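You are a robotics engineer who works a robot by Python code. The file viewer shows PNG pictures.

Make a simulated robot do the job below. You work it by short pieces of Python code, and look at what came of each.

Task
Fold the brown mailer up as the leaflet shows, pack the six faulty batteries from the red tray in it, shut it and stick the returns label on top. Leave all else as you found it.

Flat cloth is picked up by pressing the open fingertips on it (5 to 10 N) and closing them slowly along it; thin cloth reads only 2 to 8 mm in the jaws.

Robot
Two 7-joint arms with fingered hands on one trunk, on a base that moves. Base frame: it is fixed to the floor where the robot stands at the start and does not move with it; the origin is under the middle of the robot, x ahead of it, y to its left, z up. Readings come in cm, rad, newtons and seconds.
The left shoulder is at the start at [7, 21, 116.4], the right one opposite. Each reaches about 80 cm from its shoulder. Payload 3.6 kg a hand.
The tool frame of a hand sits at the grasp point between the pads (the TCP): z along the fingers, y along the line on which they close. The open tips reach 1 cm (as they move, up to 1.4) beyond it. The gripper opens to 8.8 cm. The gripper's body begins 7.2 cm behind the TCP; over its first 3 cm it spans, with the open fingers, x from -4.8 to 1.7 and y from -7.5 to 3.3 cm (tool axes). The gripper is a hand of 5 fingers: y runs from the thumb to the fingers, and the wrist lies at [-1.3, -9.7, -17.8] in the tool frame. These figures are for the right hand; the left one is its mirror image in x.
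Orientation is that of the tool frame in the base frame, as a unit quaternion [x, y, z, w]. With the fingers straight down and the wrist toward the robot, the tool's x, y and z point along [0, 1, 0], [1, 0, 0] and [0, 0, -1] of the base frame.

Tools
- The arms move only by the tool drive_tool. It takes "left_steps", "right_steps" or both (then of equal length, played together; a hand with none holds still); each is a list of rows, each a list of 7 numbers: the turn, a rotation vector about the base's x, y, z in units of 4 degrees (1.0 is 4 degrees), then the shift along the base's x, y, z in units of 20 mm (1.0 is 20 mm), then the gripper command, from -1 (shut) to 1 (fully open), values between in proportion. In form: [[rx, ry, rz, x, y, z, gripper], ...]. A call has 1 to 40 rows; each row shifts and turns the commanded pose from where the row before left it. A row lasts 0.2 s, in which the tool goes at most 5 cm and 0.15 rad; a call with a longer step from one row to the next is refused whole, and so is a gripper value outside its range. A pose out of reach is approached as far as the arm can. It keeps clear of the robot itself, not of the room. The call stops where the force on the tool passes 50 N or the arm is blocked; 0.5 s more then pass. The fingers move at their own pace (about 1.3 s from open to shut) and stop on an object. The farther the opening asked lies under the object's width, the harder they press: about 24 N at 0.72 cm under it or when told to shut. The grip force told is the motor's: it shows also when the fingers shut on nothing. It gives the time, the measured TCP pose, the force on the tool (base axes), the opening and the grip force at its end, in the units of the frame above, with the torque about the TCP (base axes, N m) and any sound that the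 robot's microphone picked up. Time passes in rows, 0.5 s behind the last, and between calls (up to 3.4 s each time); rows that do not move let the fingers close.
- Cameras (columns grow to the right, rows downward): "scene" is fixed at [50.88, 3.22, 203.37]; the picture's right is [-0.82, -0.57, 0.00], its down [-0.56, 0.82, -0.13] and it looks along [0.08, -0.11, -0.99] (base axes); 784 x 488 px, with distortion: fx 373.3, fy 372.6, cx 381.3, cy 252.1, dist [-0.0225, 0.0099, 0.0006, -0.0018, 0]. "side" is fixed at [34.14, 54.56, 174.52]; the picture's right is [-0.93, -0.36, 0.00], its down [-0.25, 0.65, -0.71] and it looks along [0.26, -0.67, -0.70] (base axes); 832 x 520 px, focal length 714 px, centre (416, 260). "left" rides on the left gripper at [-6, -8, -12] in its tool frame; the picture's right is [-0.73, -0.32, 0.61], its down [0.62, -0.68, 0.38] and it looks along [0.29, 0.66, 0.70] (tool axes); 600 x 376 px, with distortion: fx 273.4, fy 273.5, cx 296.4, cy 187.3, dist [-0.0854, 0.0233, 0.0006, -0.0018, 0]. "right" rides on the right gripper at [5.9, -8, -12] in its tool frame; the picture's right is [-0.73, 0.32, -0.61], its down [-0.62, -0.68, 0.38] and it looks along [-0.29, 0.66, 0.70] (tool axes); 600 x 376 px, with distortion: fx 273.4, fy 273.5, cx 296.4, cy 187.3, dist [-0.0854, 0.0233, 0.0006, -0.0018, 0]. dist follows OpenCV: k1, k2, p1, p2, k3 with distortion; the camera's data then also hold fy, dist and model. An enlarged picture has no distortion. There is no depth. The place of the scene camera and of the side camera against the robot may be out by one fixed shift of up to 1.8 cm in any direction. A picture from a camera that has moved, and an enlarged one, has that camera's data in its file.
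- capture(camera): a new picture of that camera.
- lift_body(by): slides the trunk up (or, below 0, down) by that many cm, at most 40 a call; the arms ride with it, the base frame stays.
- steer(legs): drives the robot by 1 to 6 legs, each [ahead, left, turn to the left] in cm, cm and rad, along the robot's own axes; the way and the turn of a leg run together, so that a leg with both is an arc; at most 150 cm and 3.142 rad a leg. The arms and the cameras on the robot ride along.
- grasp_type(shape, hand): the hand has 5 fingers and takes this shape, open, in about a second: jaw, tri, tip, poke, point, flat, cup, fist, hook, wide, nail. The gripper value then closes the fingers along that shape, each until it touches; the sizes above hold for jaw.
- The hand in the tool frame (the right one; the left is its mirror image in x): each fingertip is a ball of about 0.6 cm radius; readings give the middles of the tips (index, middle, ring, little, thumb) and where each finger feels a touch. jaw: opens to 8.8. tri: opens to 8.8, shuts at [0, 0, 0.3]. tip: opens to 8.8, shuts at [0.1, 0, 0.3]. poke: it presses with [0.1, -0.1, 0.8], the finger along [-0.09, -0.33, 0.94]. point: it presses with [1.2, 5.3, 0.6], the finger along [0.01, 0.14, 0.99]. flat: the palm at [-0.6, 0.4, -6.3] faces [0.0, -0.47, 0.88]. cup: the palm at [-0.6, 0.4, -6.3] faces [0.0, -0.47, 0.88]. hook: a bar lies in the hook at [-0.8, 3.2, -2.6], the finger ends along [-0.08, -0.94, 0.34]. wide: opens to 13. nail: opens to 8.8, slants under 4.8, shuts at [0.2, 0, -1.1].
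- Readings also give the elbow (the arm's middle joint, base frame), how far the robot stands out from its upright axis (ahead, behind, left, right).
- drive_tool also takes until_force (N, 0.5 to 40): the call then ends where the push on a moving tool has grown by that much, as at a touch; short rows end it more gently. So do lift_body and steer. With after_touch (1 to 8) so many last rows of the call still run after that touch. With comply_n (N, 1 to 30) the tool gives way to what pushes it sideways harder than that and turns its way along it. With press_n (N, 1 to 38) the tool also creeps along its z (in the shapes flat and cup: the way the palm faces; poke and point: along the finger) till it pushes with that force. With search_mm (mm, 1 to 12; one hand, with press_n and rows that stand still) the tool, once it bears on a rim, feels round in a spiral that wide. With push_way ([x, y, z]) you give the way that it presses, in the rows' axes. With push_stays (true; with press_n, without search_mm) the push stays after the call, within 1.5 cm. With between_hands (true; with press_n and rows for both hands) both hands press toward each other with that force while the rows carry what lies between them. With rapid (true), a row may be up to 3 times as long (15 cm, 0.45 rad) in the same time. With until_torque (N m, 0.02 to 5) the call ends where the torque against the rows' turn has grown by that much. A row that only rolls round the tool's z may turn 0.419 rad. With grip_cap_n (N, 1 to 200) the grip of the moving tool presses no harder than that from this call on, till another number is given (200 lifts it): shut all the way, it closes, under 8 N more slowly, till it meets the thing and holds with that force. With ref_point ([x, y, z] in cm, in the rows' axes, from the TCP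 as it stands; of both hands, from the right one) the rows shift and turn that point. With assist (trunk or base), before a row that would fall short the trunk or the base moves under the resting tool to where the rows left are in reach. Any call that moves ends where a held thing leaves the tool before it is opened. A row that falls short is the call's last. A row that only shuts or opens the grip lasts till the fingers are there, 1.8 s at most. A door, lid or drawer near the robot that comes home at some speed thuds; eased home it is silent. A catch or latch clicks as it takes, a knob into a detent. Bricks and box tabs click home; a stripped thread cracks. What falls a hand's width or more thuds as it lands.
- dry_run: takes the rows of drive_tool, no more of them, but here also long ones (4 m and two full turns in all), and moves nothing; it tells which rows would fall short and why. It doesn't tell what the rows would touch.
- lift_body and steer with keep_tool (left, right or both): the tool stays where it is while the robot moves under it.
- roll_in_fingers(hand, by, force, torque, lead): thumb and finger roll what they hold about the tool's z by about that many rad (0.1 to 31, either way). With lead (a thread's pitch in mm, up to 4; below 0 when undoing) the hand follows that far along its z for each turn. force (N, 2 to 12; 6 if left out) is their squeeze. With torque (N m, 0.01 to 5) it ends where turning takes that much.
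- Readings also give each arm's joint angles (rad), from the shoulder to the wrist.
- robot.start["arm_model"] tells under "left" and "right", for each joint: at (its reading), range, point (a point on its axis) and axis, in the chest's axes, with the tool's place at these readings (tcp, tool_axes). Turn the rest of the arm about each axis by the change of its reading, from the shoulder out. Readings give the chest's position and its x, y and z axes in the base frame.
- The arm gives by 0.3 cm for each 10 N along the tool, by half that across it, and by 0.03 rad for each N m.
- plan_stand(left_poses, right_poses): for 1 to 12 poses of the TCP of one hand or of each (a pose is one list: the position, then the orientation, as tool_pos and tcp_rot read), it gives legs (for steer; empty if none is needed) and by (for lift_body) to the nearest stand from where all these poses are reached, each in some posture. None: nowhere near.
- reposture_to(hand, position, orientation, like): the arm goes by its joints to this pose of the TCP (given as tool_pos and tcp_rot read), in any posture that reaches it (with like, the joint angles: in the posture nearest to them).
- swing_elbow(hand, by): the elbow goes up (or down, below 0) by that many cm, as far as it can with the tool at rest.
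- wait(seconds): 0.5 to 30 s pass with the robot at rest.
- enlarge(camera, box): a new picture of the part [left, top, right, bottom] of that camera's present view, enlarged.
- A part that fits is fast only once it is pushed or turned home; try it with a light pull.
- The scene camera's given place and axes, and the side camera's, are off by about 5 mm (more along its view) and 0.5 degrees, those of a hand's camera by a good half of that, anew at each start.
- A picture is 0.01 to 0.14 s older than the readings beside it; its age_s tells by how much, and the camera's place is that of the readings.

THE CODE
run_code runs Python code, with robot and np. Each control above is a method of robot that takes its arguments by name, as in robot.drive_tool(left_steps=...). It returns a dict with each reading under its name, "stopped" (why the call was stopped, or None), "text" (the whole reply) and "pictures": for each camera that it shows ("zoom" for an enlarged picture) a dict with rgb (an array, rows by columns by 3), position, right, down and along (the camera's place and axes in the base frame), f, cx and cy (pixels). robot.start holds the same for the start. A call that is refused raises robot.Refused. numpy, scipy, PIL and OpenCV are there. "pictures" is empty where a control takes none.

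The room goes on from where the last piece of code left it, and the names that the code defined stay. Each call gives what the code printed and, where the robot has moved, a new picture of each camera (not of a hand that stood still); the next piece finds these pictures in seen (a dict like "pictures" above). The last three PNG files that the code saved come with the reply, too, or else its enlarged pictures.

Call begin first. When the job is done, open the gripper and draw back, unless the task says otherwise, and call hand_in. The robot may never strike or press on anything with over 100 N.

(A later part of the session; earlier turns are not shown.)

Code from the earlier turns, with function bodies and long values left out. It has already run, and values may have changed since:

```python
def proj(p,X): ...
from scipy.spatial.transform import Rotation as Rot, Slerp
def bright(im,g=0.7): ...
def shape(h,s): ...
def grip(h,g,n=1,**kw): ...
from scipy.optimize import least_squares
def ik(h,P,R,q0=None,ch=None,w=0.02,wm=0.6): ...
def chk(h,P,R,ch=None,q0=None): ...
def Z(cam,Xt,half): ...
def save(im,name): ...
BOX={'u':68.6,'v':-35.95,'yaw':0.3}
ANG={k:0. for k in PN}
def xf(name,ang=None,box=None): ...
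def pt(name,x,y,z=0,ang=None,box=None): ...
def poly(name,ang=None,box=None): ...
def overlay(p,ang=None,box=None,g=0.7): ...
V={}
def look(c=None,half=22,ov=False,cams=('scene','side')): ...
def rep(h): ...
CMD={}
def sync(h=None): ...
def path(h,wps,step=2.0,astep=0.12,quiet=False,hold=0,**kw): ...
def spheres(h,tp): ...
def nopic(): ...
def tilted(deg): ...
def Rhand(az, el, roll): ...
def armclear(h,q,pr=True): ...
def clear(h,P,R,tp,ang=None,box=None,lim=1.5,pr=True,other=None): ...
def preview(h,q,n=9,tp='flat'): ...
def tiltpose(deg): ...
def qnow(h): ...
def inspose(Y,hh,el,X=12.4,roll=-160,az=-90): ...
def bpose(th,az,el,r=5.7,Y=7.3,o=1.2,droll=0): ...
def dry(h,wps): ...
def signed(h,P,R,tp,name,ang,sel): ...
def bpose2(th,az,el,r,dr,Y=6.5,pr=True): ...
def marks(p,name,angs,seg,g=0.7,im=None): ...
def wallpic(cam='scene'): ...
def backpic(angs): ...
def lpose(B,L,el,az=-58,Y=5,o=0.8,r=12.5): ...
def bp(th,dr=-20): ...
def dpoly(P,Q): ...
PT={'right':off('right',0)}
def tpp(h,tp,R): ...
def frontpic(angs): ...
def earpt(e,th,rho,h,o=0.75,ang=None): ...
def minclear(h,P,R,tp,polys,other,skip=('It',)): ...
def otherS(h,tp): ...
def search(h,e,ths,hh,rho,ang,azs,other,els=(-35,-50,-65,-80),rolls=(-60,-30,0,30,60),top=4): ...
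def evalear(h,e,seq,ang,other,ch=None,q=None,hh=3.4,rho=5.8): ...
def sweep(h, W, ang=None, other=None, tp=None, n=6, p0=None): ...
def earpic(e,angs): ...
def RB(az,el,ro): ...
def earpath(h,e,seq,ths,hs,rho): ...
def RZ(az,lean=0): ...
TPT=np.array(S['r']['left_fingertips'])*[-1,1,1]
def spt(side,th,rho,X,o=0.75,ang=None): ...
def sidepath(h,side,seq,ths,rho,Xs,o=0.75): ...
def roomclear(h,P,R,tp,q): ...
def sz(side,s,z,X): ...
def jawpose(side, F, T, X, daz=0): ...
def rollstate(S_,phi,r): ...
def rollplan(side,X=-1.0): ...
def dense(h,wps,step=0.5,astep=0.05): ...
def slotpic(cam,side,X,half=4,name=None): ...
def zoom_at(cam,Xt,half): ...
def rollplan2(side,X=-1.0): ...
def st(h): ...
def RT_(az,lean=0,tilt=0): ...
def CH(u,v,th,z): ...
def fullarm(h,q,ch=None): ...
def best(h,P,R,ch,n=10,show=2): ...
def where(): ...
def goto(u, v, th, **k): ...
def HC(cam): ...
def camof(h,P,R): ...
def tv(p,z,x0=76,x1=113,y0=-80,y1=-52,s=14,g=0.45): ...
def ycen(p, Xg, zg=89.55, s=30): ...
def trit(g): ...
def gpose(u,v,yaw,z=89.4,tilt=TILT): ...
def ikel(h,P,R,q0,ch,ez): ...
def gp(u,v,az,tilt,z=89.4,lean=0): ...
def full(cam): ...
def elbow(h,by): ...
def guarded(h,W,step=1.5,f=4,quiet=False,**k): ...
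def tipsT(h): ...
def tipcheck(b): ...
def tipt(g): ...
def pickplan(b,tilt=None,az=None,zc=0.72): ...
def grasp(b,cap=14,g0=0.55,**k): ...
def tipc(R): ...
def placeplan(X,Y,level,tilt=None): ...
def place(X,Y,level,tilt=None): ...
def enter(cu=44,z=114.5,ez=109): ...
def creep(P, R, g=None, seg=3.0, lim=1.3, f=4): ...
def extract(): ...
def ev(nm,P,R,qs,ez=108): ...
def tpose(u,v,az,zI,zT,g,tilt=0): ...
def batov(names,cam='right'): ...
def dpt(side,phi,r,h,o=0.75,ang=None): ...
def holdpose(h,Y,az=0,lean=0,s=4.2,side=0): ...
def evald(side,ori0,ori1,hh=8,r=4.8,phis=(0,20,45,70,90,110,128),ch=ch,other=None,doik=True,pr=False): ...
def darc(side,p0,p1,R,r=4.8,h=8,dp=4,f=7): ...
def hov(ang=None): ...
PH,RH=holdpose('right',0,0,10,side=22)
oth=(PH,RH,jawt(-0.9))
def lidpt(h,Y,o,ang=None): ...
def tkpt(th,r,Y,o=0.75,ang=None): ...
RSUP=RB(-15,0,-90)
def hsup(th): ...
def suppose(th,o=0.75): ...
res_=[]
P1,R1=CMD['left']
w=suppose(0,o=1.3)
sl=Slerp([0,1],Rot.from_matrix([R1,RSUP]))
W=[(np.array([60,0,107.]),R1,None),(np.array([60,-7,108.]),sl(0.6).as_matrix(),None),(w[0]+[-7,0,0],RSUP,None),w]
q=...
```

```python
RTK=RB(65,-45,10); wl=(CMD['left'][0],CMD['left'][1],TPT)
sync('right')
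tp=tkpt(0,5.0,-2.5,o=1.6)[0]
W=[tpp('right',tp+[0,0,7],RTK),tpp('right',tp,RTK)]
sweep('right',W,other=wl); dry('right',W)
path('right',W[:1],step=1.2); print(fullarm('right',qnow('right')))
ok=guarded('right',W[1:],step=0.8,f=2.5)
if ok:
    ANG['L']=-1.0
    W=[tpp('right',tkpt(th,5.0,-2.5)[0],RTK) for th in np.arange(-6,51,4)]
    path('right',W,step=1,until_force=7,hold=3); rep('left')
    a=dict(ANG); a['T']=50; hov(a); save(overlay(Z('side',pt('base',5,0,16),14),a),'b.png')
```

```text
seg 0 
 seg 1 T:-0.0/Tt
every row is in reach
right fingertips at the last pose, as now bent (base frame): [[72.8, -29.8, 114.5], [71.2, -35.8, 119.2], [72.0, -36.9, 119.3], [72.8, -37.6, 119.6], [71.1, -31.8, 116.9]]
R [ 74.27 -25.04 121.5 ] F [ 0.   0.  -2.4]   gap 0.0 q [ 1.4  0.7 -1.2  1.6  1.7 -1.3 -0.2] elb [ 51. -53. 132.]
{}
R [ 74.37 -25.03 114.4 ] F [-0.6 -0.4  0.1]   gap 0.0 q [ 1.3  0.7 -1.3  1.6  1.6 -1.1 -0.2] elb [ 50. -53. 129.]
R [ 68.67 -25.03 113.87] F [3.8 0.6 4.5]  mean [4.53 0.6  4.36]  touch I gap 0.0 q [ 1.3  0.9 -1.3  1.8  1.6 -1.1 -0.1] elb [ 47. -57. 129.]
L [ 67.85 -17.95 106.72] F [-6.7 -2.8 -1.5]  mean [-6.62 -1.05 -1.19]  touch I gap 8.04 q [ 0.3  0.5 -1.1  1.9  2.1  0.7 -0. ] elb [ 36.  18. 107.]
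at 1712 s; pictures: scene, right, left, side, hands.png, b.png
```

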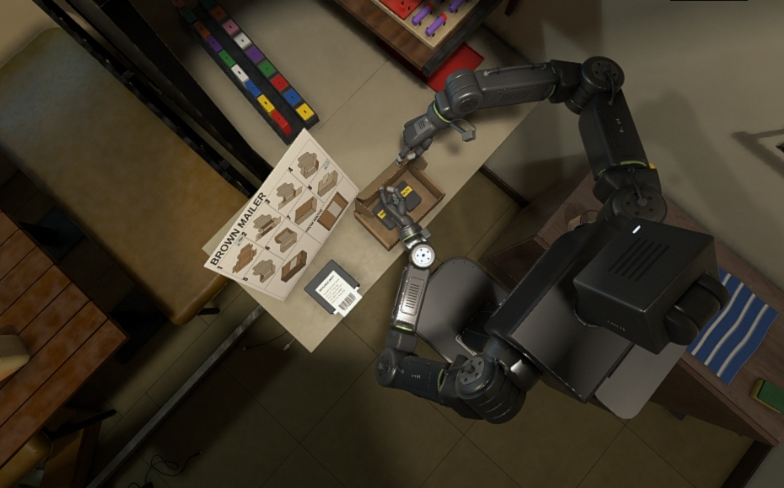

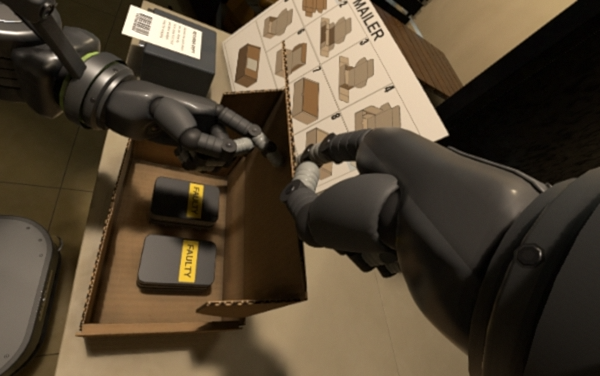

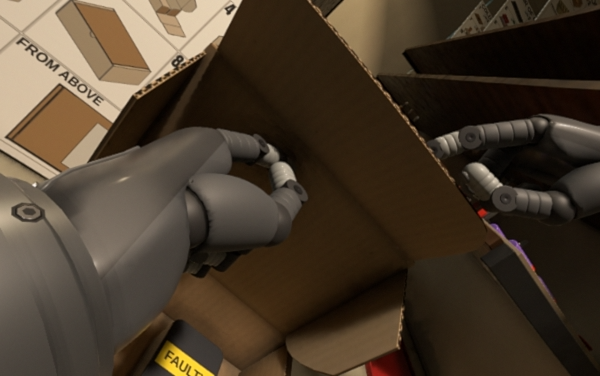

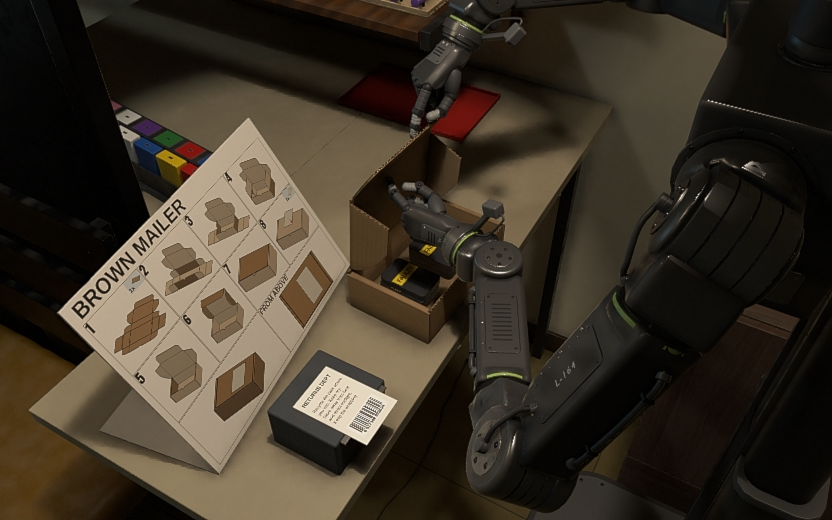

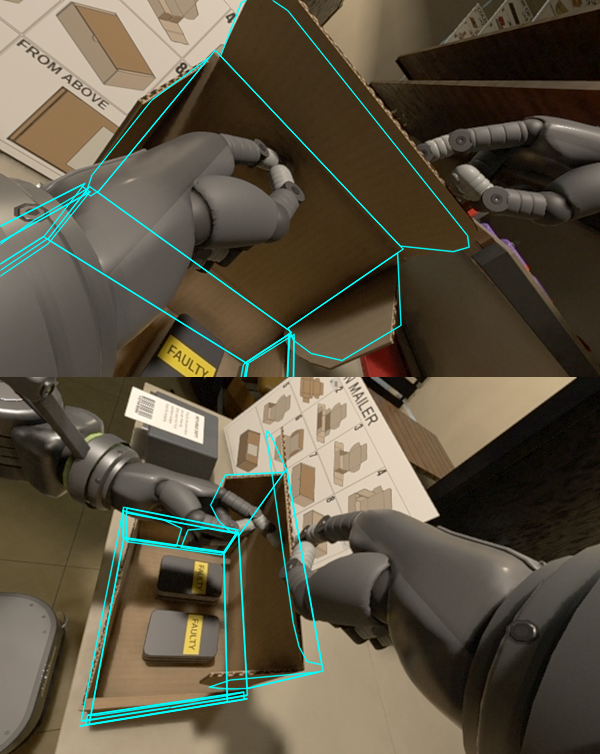

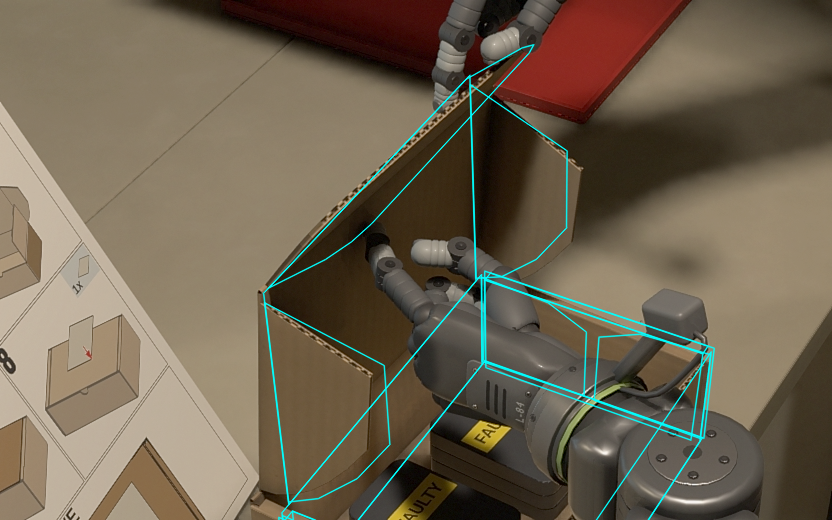

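```python
V['scene']=Z('scene',pt('base',2,0,8),18); V['side']=Z('side',pt('base',2,0,8),18); V['right']=HC('right')
save(bright(V['scene']['rgb']),'a.png'); save(bright(V['side']['rgb']),'b.png'); save(bright(V['right']['rgb']),'c.png')
```

```text
at 1712 s; pictures: a.png, b.png, c.png
```

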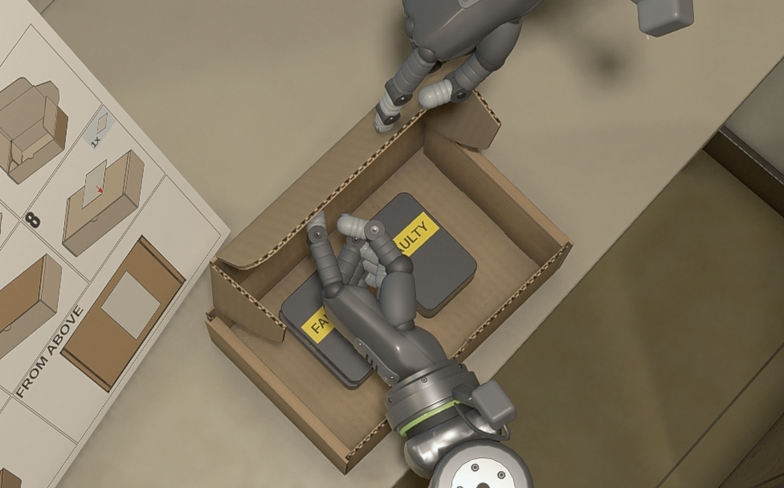

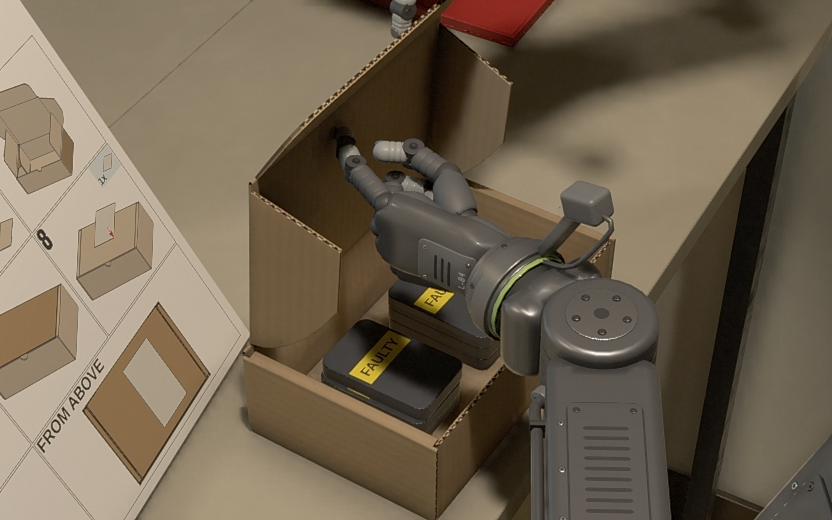

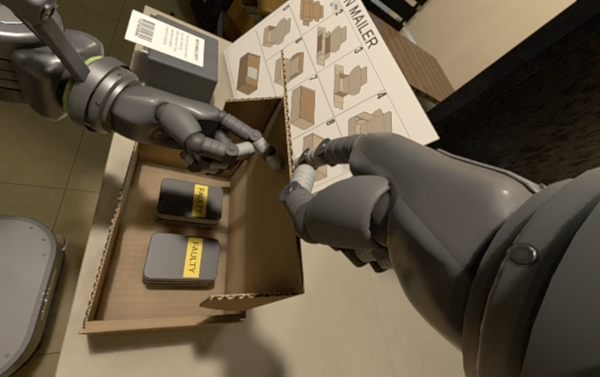

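```python
CP={'FR':('base',-7.55,-12.0,7.3),'FL':('base',-7.55,12.0,7.3),'BL':('base',7.55,12.0,7.3),'BR':('base',7.55,-12.0,7.3),'FLb':('base',-7.55,12.0,-0.1),'BLb':('base',7.55,12.0,-0.1),'FRb':('base',-7.55,-12.0,-0.1),
    'Dl':('Dl',26.17,17,0),'Dr':('Dr',26.17,-17,0),'Ll':('L',29.1,10.8,0),'Lr':('L',29.1,-10.8,0)}
def fitpts(obs,edges=(),free=('L',),setit=True):
    def unpack(x):
        b=dict(BOX); b.update(u=x[0],v=x[1],yaw=x[2]); a=dict(ANG); a.update({k:x[3+i] for i,k in enumerate(free)}); return a,b
    def f(x):
        a,b=unpack(x); r=[]
        for cam,k,px in obs: r+=list(proj(V[cam],pt(*CP[k],a,b))-px)
        for cam,(n,p0,p1),px in edges:
            A=proj(V[cam],pt(n,*p0,0,a,b)); B=proj(V[cam],pt(n,*p1,0,a,b)); d=(B-A)/np.linalg.norm(B-A); e=np.array(px)-A; r.append(d[0]*e[1]-d[1]*e[0])
        return np.array(r)
    s=least_squares(f,[BOX['u'],BOX['v'],BOX['yaw']]+[ANG[k] for k in free],loss='soft_l1',f_scale=2)
    print(s.x.round(2),'res',s.fun.round(0))
    if setit:
        a,b=unpack(s.x); BOX.update({k:round(float(v),2) for k,v in b.items()}); ANG.update({k:round(float(a[k]),1) for k in free})
TE=('T',(35.67,-8.3),(35.67,8.3))
ANG['T']=45
fitpts([('scene','FR',(571,244)),('scene','FL',(345,463)),('scene','BL',(206,321)),('scene','Dl',(285,330)),('scene','Dr',(500,121)),('scene','Ll',(213,260)),
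        ('side','FL',(437,448)),('side','BL',(245,352)),('side','FR',(613,241)),('side','FLb',(437,519)),('side','BLb',(249,430)),('side','Dl',(339,251)),('side','Dr',(511,83)),('side','Ll',(252,185))],
       [('scene',TE,(330,196)),('scene',TE,(380,150)),('side',TE,(345,88)),('side',TE,(400,39))],free=('L','T','Dl','Dr'))
save(overlay(V['scene']),'a.png'); save(overlay(V['side']),'b.png'); save(overlay(V['right']),'c.png')
for h,n in (('left','L'),('right','T')):
    Rm,t=xf(n); print(h,((tipsT(h)[0]-t)@Rm).round(2))
```

```text
[ 66.12 -16.96  -3.76   4.35  30.7   96.76  91.47] res [ 2. -4.  2. -3. -0. -3. -1. -1.  1.  2. -1.  1. -0.  1. -2.  5.  2. -4.
 -1.  5.  2.  2.  1.  2.  0. -0. -2. -1.  1.  0. -1. -1.]
left [27.34  1.94  0.81]
right [33.86 -2.52 -0.55]
at 1712 s; pictures: a.png, b.png, c.png
```

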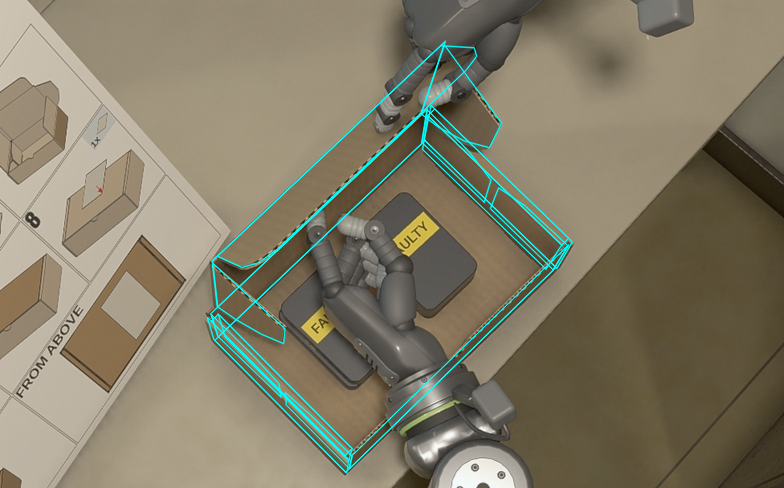

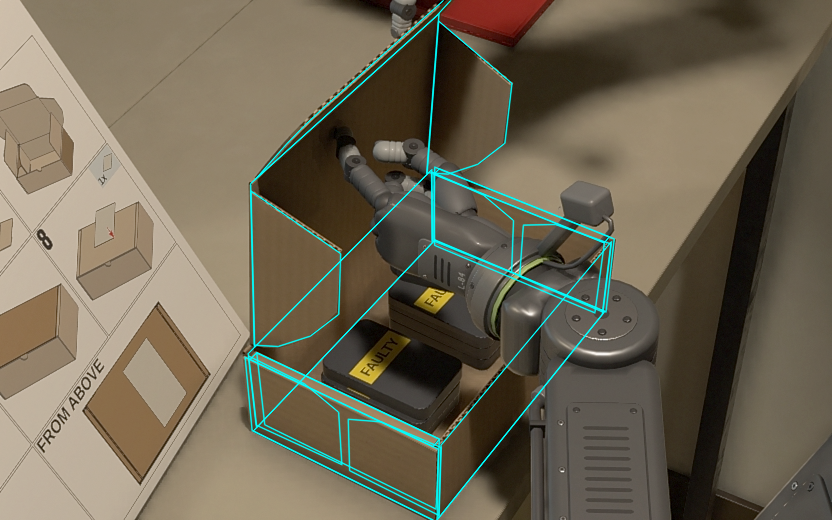

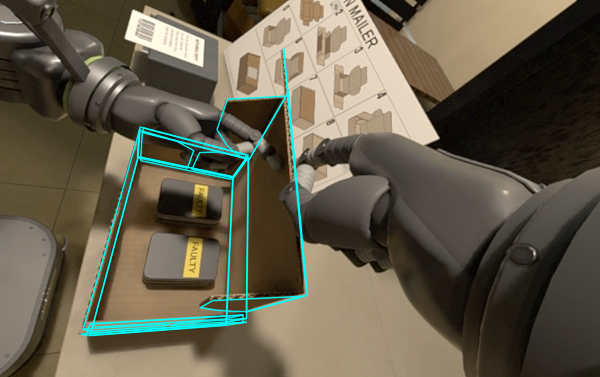

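```python
RTK=RB(65,-45,10); RSUP=RB(-13,0,-90)
sync('right'); P1,R1=CMD['right']
path('right',[(P1+[3.5,0,1.2],R1,None)],step=0.5)
ANG['T']=3
def suppose(th,o=0.78,Y=0.0): return tpp('left',lidpt(float(np.interp(th,[0,55,104],[13.0,13.0,10.3])),Y,o),RSUP)
a0=dict(ANG); ANG['L']=10
w=suppose(0); sync('left'); sweep('left',[w]); path('left',[w],step=0.6)
V['scene']=Z('scene',pt('base',2,0,8),18); V['side']=Z('side',pt('base',2,0,8),18); V['right']=HC('right')
a=dict(ANG); a['L']=0
save(overlay(V['scene'],a),'a.png'); save(overlay(V['side'],a),'b.png'); save(overlay(V['right'],a),'c.png')
```

```text
R [ 71.75 -25.11 114.81] F [ 0.1 -0.3 -0.4]   gap 0.0 q [ 1.3  0.8 -1.3  1.7  1.6 -1.1 -0.2] elb [ 49. -55. 129.]
 seg 0 L:-0.7/It T:0.8/I
L [ 66.13 -19.63 106.54] F [ 0.3  0.7 -0.1]   gap 0.01 q [ 0.3  0.4 -1.1  1.9  2.1  0.7 -0.1] elb [ 36.  18. 107.]
at 1717 s; pictures: scene, right, left, side, a.png, b.png, c.png
```

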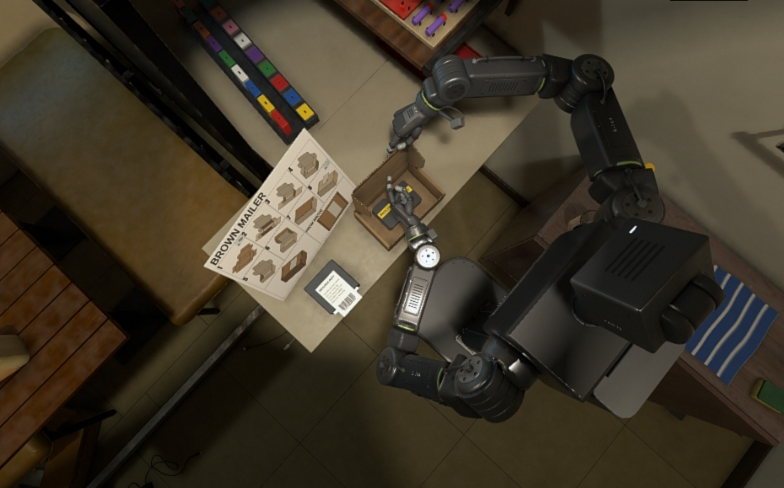

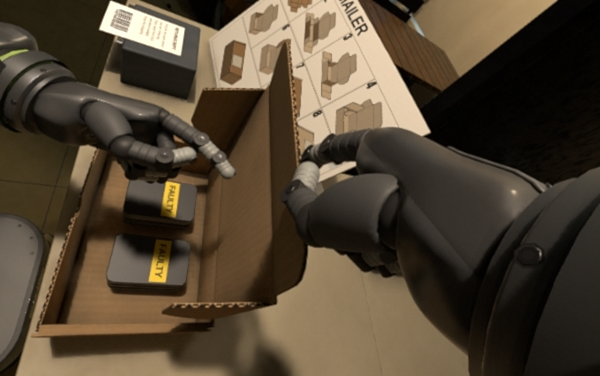

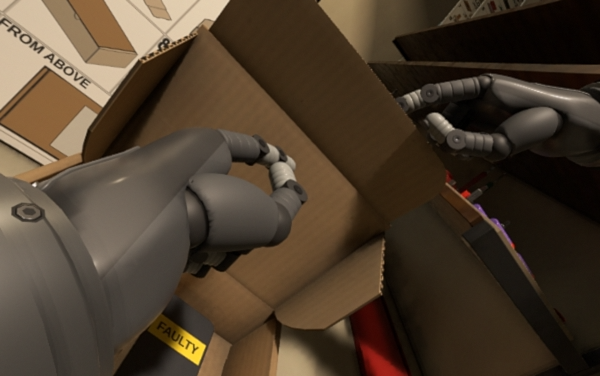

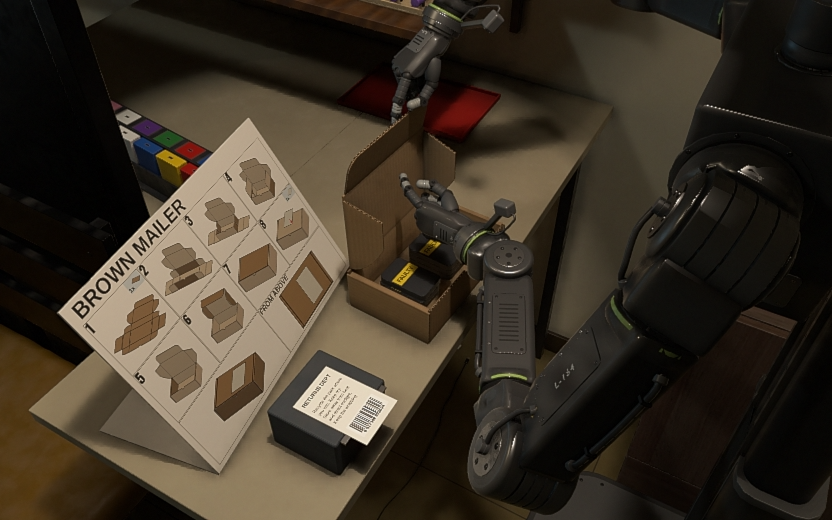

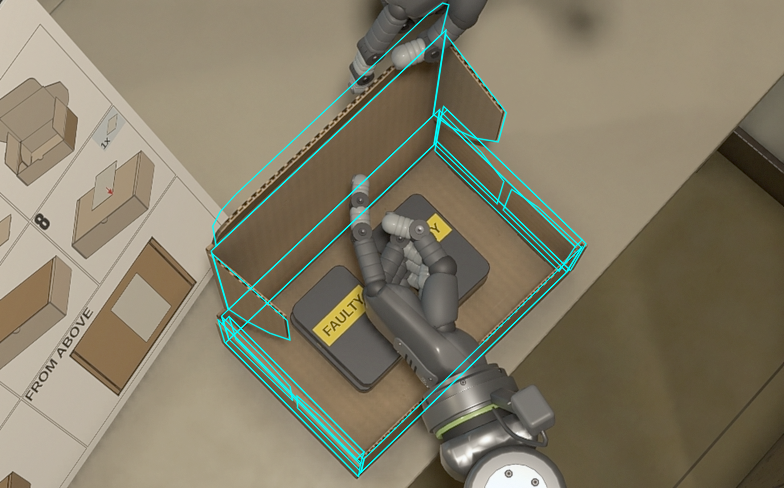

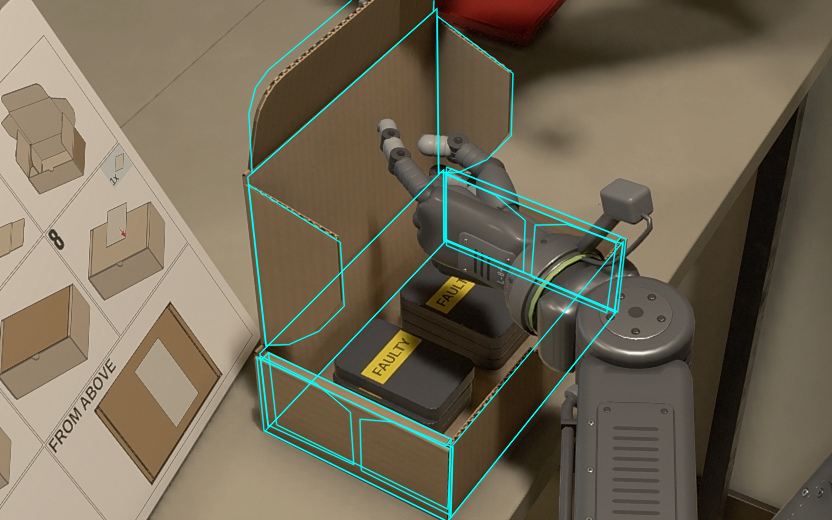

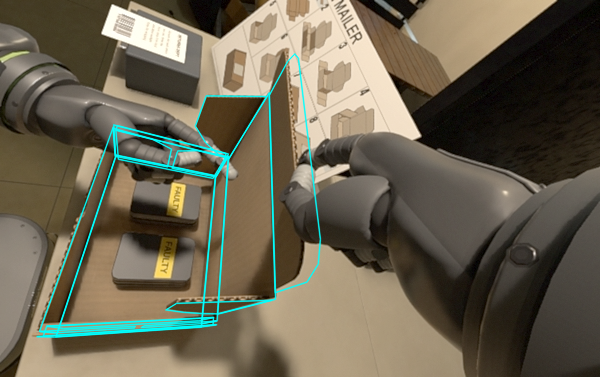

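```python
a=dict(ANG); a['L']=-1
W=[tpp('right',tkpt(12,5.3,0.2,o=1.3,ang=a)[0],RTK)]
path('right',W,step=0.6)
W=[]
for L,T in zip(np.linspace(-1,10,6),np.linspace(12,24,6)):
    a['L']=L; W.append(tpp('right',tkpt(T,5.3,0.2,o=0.6,ang=a)[0],RTK))
W+=[tpp('right',tkpt(th,5.3,0.2,o=0.6)[0],RTK) for th in np.arange(27,67,3)]
wl=(CMD['left'][0],CMD['left'][1],TPT); a=dict(ANG); a['T']=66; clear('right',W[-1][0],W[-1][1],TPT,a,other=wl)
path('right',W,step=1,until_force=9,hold=3); rep('left')
hov(a); look(pt('base',2,0,10),16,ov=False); save(overlay(V['side'],a),'side_z.png'); save(overlay(V['scene'],a),'scene_z.png')
```

```text
R [ 72.33 -22.32 114.79] F [ 0.  -0.3 -0.8]   gap 0.0 q [ 1.4  0.7 -1.3  1.7  1.6 -1.1  0. ] elb [ 50. -53. 129.]
    T:-0.2/It other:2.1/It
R [ 64.18 -21.85 111.33] F [1.8 0.4 2.3]  mean [3.29 0.25 3.59]  touch I gap 0.0 q [ 1.2  0.9 -1.4  2.   1.4 -1.   0.2] elb [ 47. -57. 128.]
L [ 65.97 -19.72 106.67] F [-4.6 -0.2 -0.2]  mean [-4.94 -0.07 -1.23]  touch I gap 8.06 q [ 0.3  0.4 -1.1  1.9  2.1  0.7 -0.1] elb [ 36.  18. 107.]
at 1725 s; pictures: scene, right, left, side, hands.png, side_z.png, scene_z.png
```

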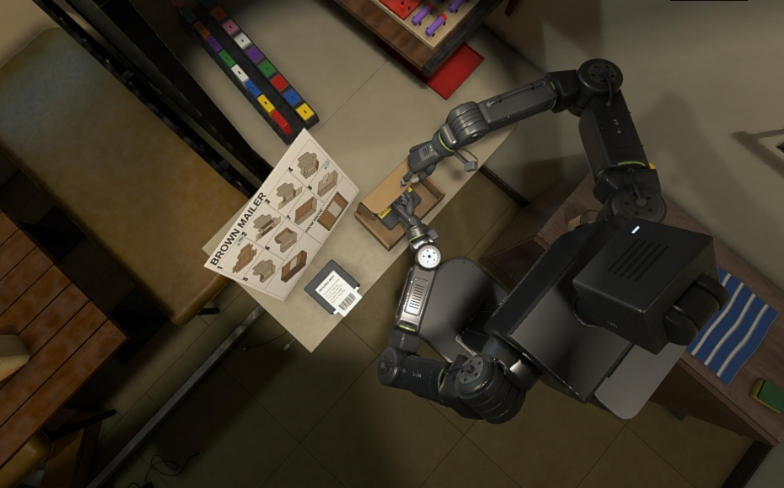

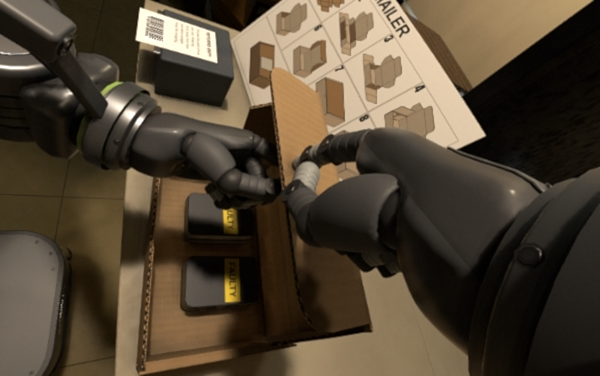

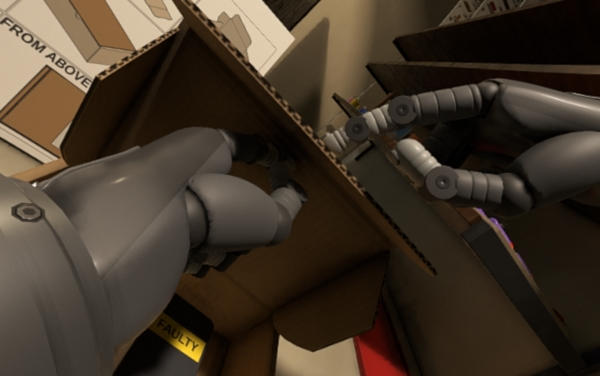

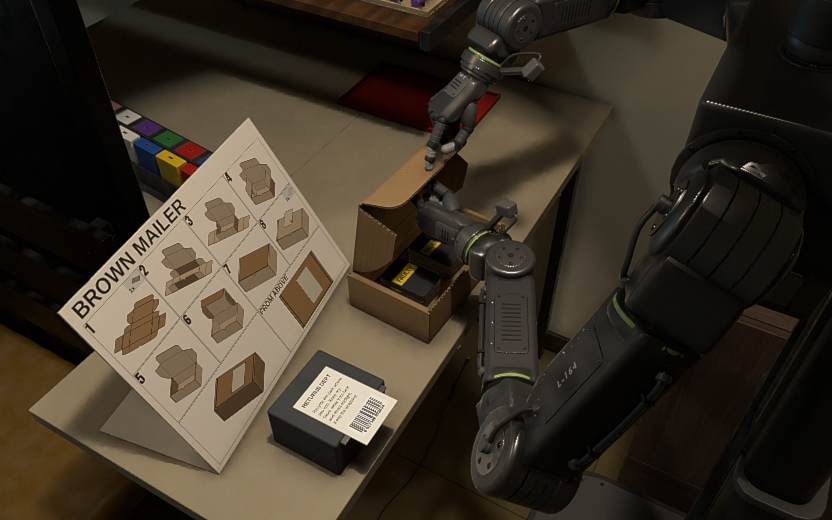

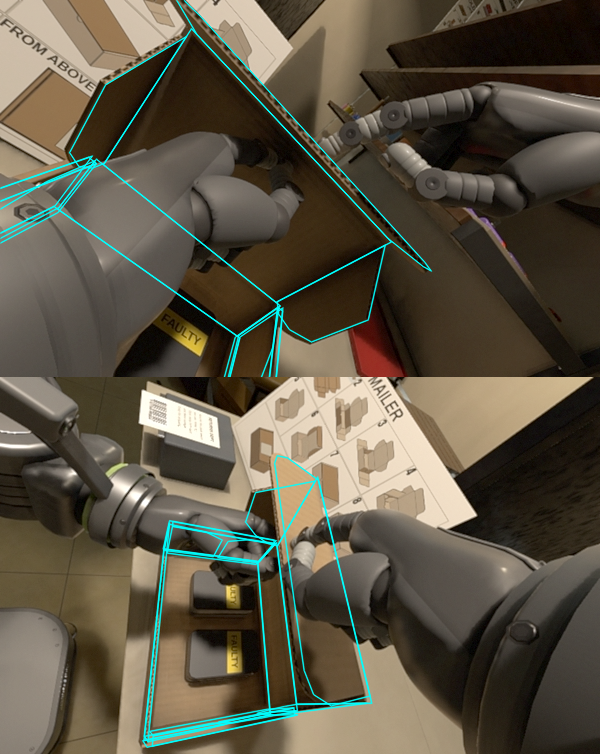

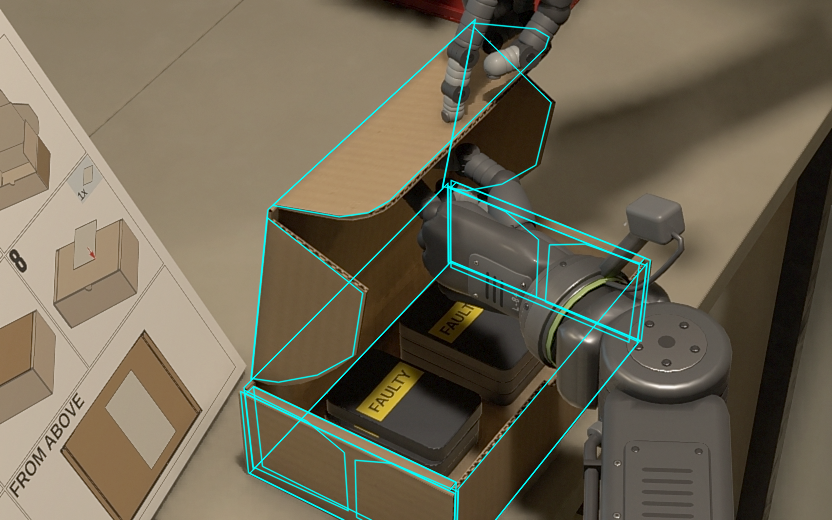

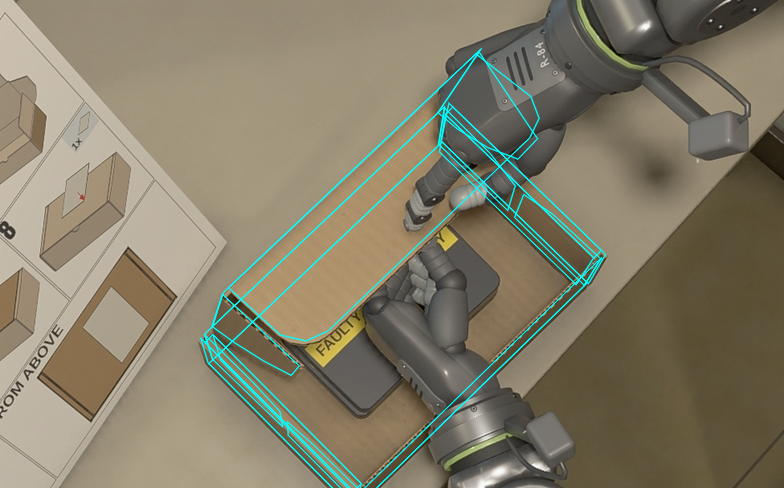

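```python
for hs in (11.5,10.3,9.5):
  for el in (0,8):
    R=RB(-13,el,-90); w=tpp('left',lidpt(hs,0,0.78),R)
    for th in (90,108):
        a=dict(ANG); a['T']=th; print(hs,el,th,end=''); clear('left',w[0],w[1],TPT,a,lim=2.0,other=(*tpp('right',tkpt(th,5.3,0.2,o=0.6)[0],RTK)[:2],TPT))
    print(fullarm('left',ik('left',w[0],w[1])[0]))
```

```text
11.5 0 90    L:0.0/It T:1.3/T other:1.4/T
11.5 0 108    L:0.0/It T:-0.5/T other:-0.2/T
{}
11.5 8 90    L:0.0/It T:1.8/Tt other:2.1/T
11.5 8 108    L:0.0/It T:0.1/T other:0.4/T
{}
10.3 0 90    L:0.0/It other:2.6/T
10.3 0 108    L:0.0/It T:0.6/T other:1.0/T
{}
10.3 8 90    L:0.0/It other:3.3/T
10.3 8 108    L:0.0/It T:1.2/T other:1.6/T
{}
9.5 0 90    L:0.0/It other:3.4/T
9.5 0 108    L:0.0/It T:1.3/T other:1.7/T
{}
9.5 8 90    F:1.7/palm L:0.0/It
9.5 8 108    F:1.7/palm L:0.0/It other:2.4/T
{'box': 4.7}
at 1725 s; pictures: none, as the robot has not moved
```

```python
def tarc(t0,t1,f=8):
    W=[tpp('right',tkpt(th,5.3,0.2,o=0.6)[0],RTK) for th in np.linspace(t0,t1,int(abs(t1-t0)/3)+1)]
    r=path('right',W,step=1,until_force=f,hold=3); rep('left'); return not r['stopped']
R5=RB(-13,5,-90)
path('left',[tpp('left',lidpt(11.6,0,0.78),R5)],step=0.3,hold=2)
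if tarc(66,84):
    path('left',[tpp('left',lidpt(9.8,0,0.78),R5)],step=0.3,hold=2)
    tarc(84,107)
a=dict(ANG); a['T']=106
look(pt('base',2,0,10),16,ov=False); save(overlay(V['side'],a),'side_z.png'); save(overlay(V['scene'],a),'scene_z.png'); hov(a)
```

```text
L [ 66.51 -19.88 104.9 ] F [-1.8  0.1  0.1]  mean [-2.66  0.33  0.61]  touch I gap 8.06 q [ 0.3  0.4 -1.1  1.7  1.8  0.7  0.2] elb [ 35.  17. 106.]
R [ 63.81 -21.77 109.81] F [-0.8 -0.1  2. ]  mean [ 0.64 -0.94  4.03]  touch I gap 8.06 q [ 1.2  0.9 -1.4  2.   1.3 -1.   0.2] elb [ 47. -56. 127.]
L [ 66.52 -19.89 104.87] F [-1.   0.4 -1.3]  mean [-2.01  0.47 -1.46]  touch I gap 8.06 q [ 0.3  0.4 -1.1  1.7  1.8  0.7  0.2] elb [ 36.  17. 107.]
L [ 66.71 -19.81 103.11] F [-3.   0.2  1.5]  mean [-3.33  0.26  0.44]  touch I gap 8.06 q [ 0.3  0.4 -1.1  1.7  1.7  0.7  0.3] elb [ 35.  16. 107.]
R [ 64.06 -21.9  107.69] F [-0.5 -0.6  4.7]  mean [-0.07 -0.51  3.81]  touch I gap 0.02 q [ 1.2  0.9 -1.4  2.   1.3 -0.9  0.2] elb [ 46. -56. 126.]
L [ 66.77 -19.79 103.3 ] F [-0.3  0.2 -0.7]  mean [-1.46 -0.32 -0.29]  touch I gap 0.0 q [ 0.3  0.4 -1.1  1.7  1.7  0.7  0.3] elb [ 35.  16. 107.]
at 1734 s; pictures: scene, right, left, side, side_z.png, scene_z.png, hands.png
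```

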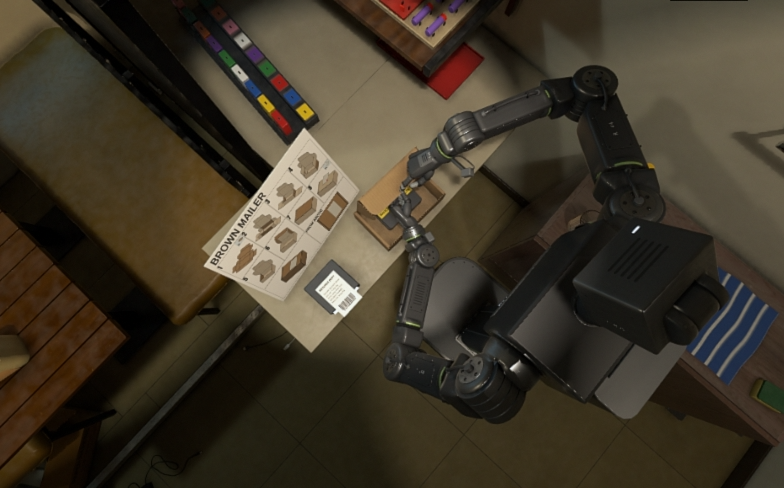

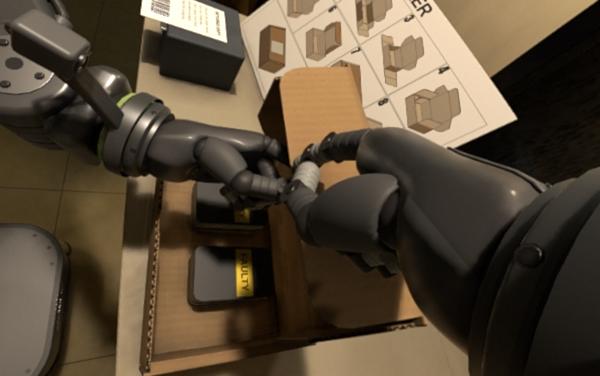

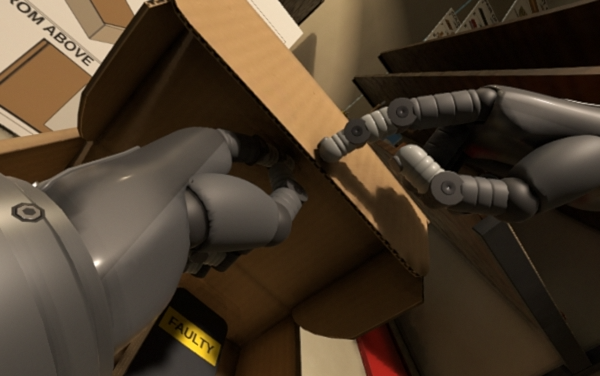

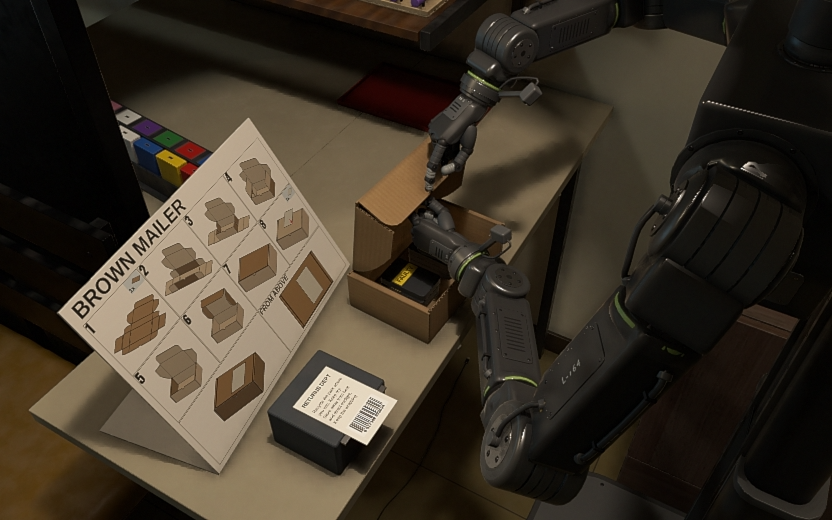

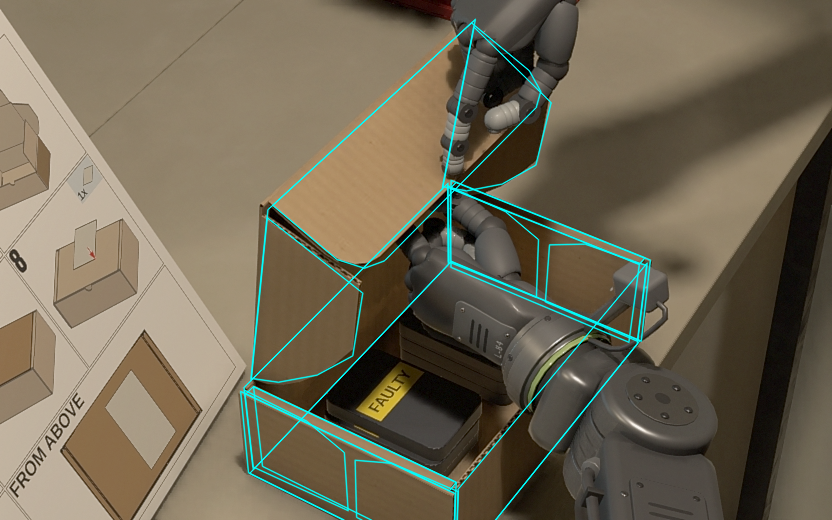

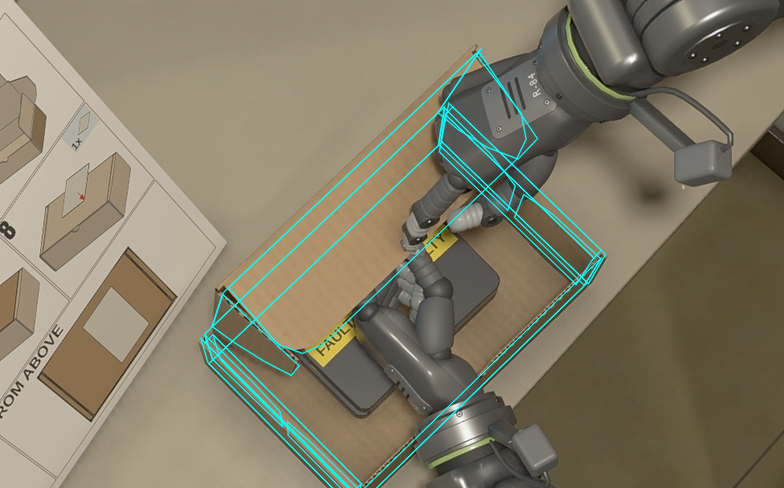

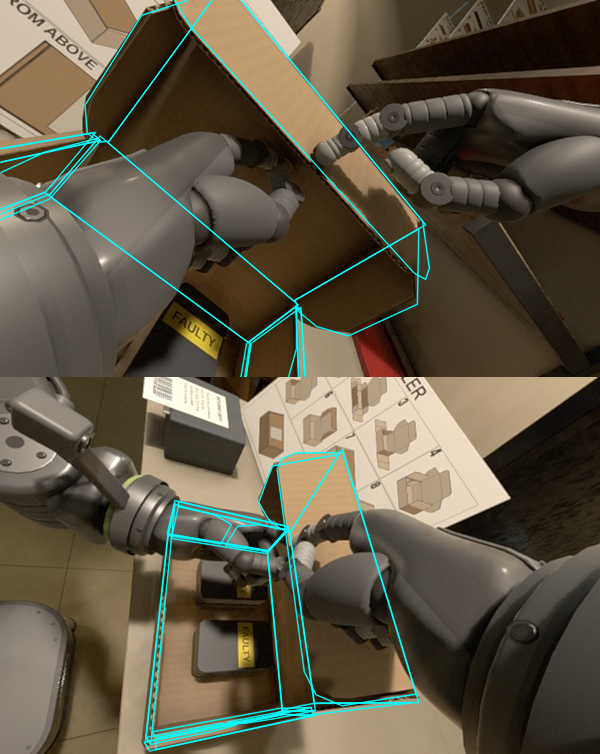

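```python
W=[tpp('right',tkpt(th,5.3,0.2,o=0.6)[0],RTK) for th in np.arange(103,55,-4)]
path('right',W,step=1); P1,R1=CMD['right']
path('right',[(P1+[1,-3,5],R1,None),(P1+[0,-14,6],R1,None)],step=1.5)
P1,R1=CMD['left']; ANG['T']=78; ANG['L']=5
W=[(P1+[-10,0.7,0.8],R1,None),(np.array([55,-8,106]),R1,None)]
sweep('left',W); dry('left',W); guarded('left',W[:1],step=1.2,f=3)
look(pt('base',2,0,10),16,ov=False); V['left']=HC('left'); V['right']=HC('right'); hov()
```

```text
R [ 64.48 -21.88 111.87] F [-0.   0.1  0.8]   gap 8.05 q [ 1.3  0.9 -1.3  2.   1.4 -1.   0.2] elb [ 47. -56. 128.]
R [ 64.5  -35.85 117.82] F [-0.   0.3  0.4]   gap 8.05 q [ 1.3  1.2 -1.2  2.   1.8 -1.1 -0.2] elb [ 38. -63. 132.]
 seg 0 
 seg 1 
every row is in reach
left fingertips at the last pose, as now bent (base frame): [[58.2, -13.5, 107.5], [51.3, -10.9, 104.9], [51.1, -10.6, 103.5], [51.1, -10.4, 102.5], [55.0, -12.2, 107.5]]
L [ 56.8  -19.18 104.28] F [ 0.4 -0.4 -0.5]   gap 8.03 q [ 0.1  0.5 -1.2  1.9  1.6  0.8  0.2] elb [ 30.  19. 106.]
at 1745 s; pictures: scene, right, left, side, scene_z.png, side_z.png, hands.png
```

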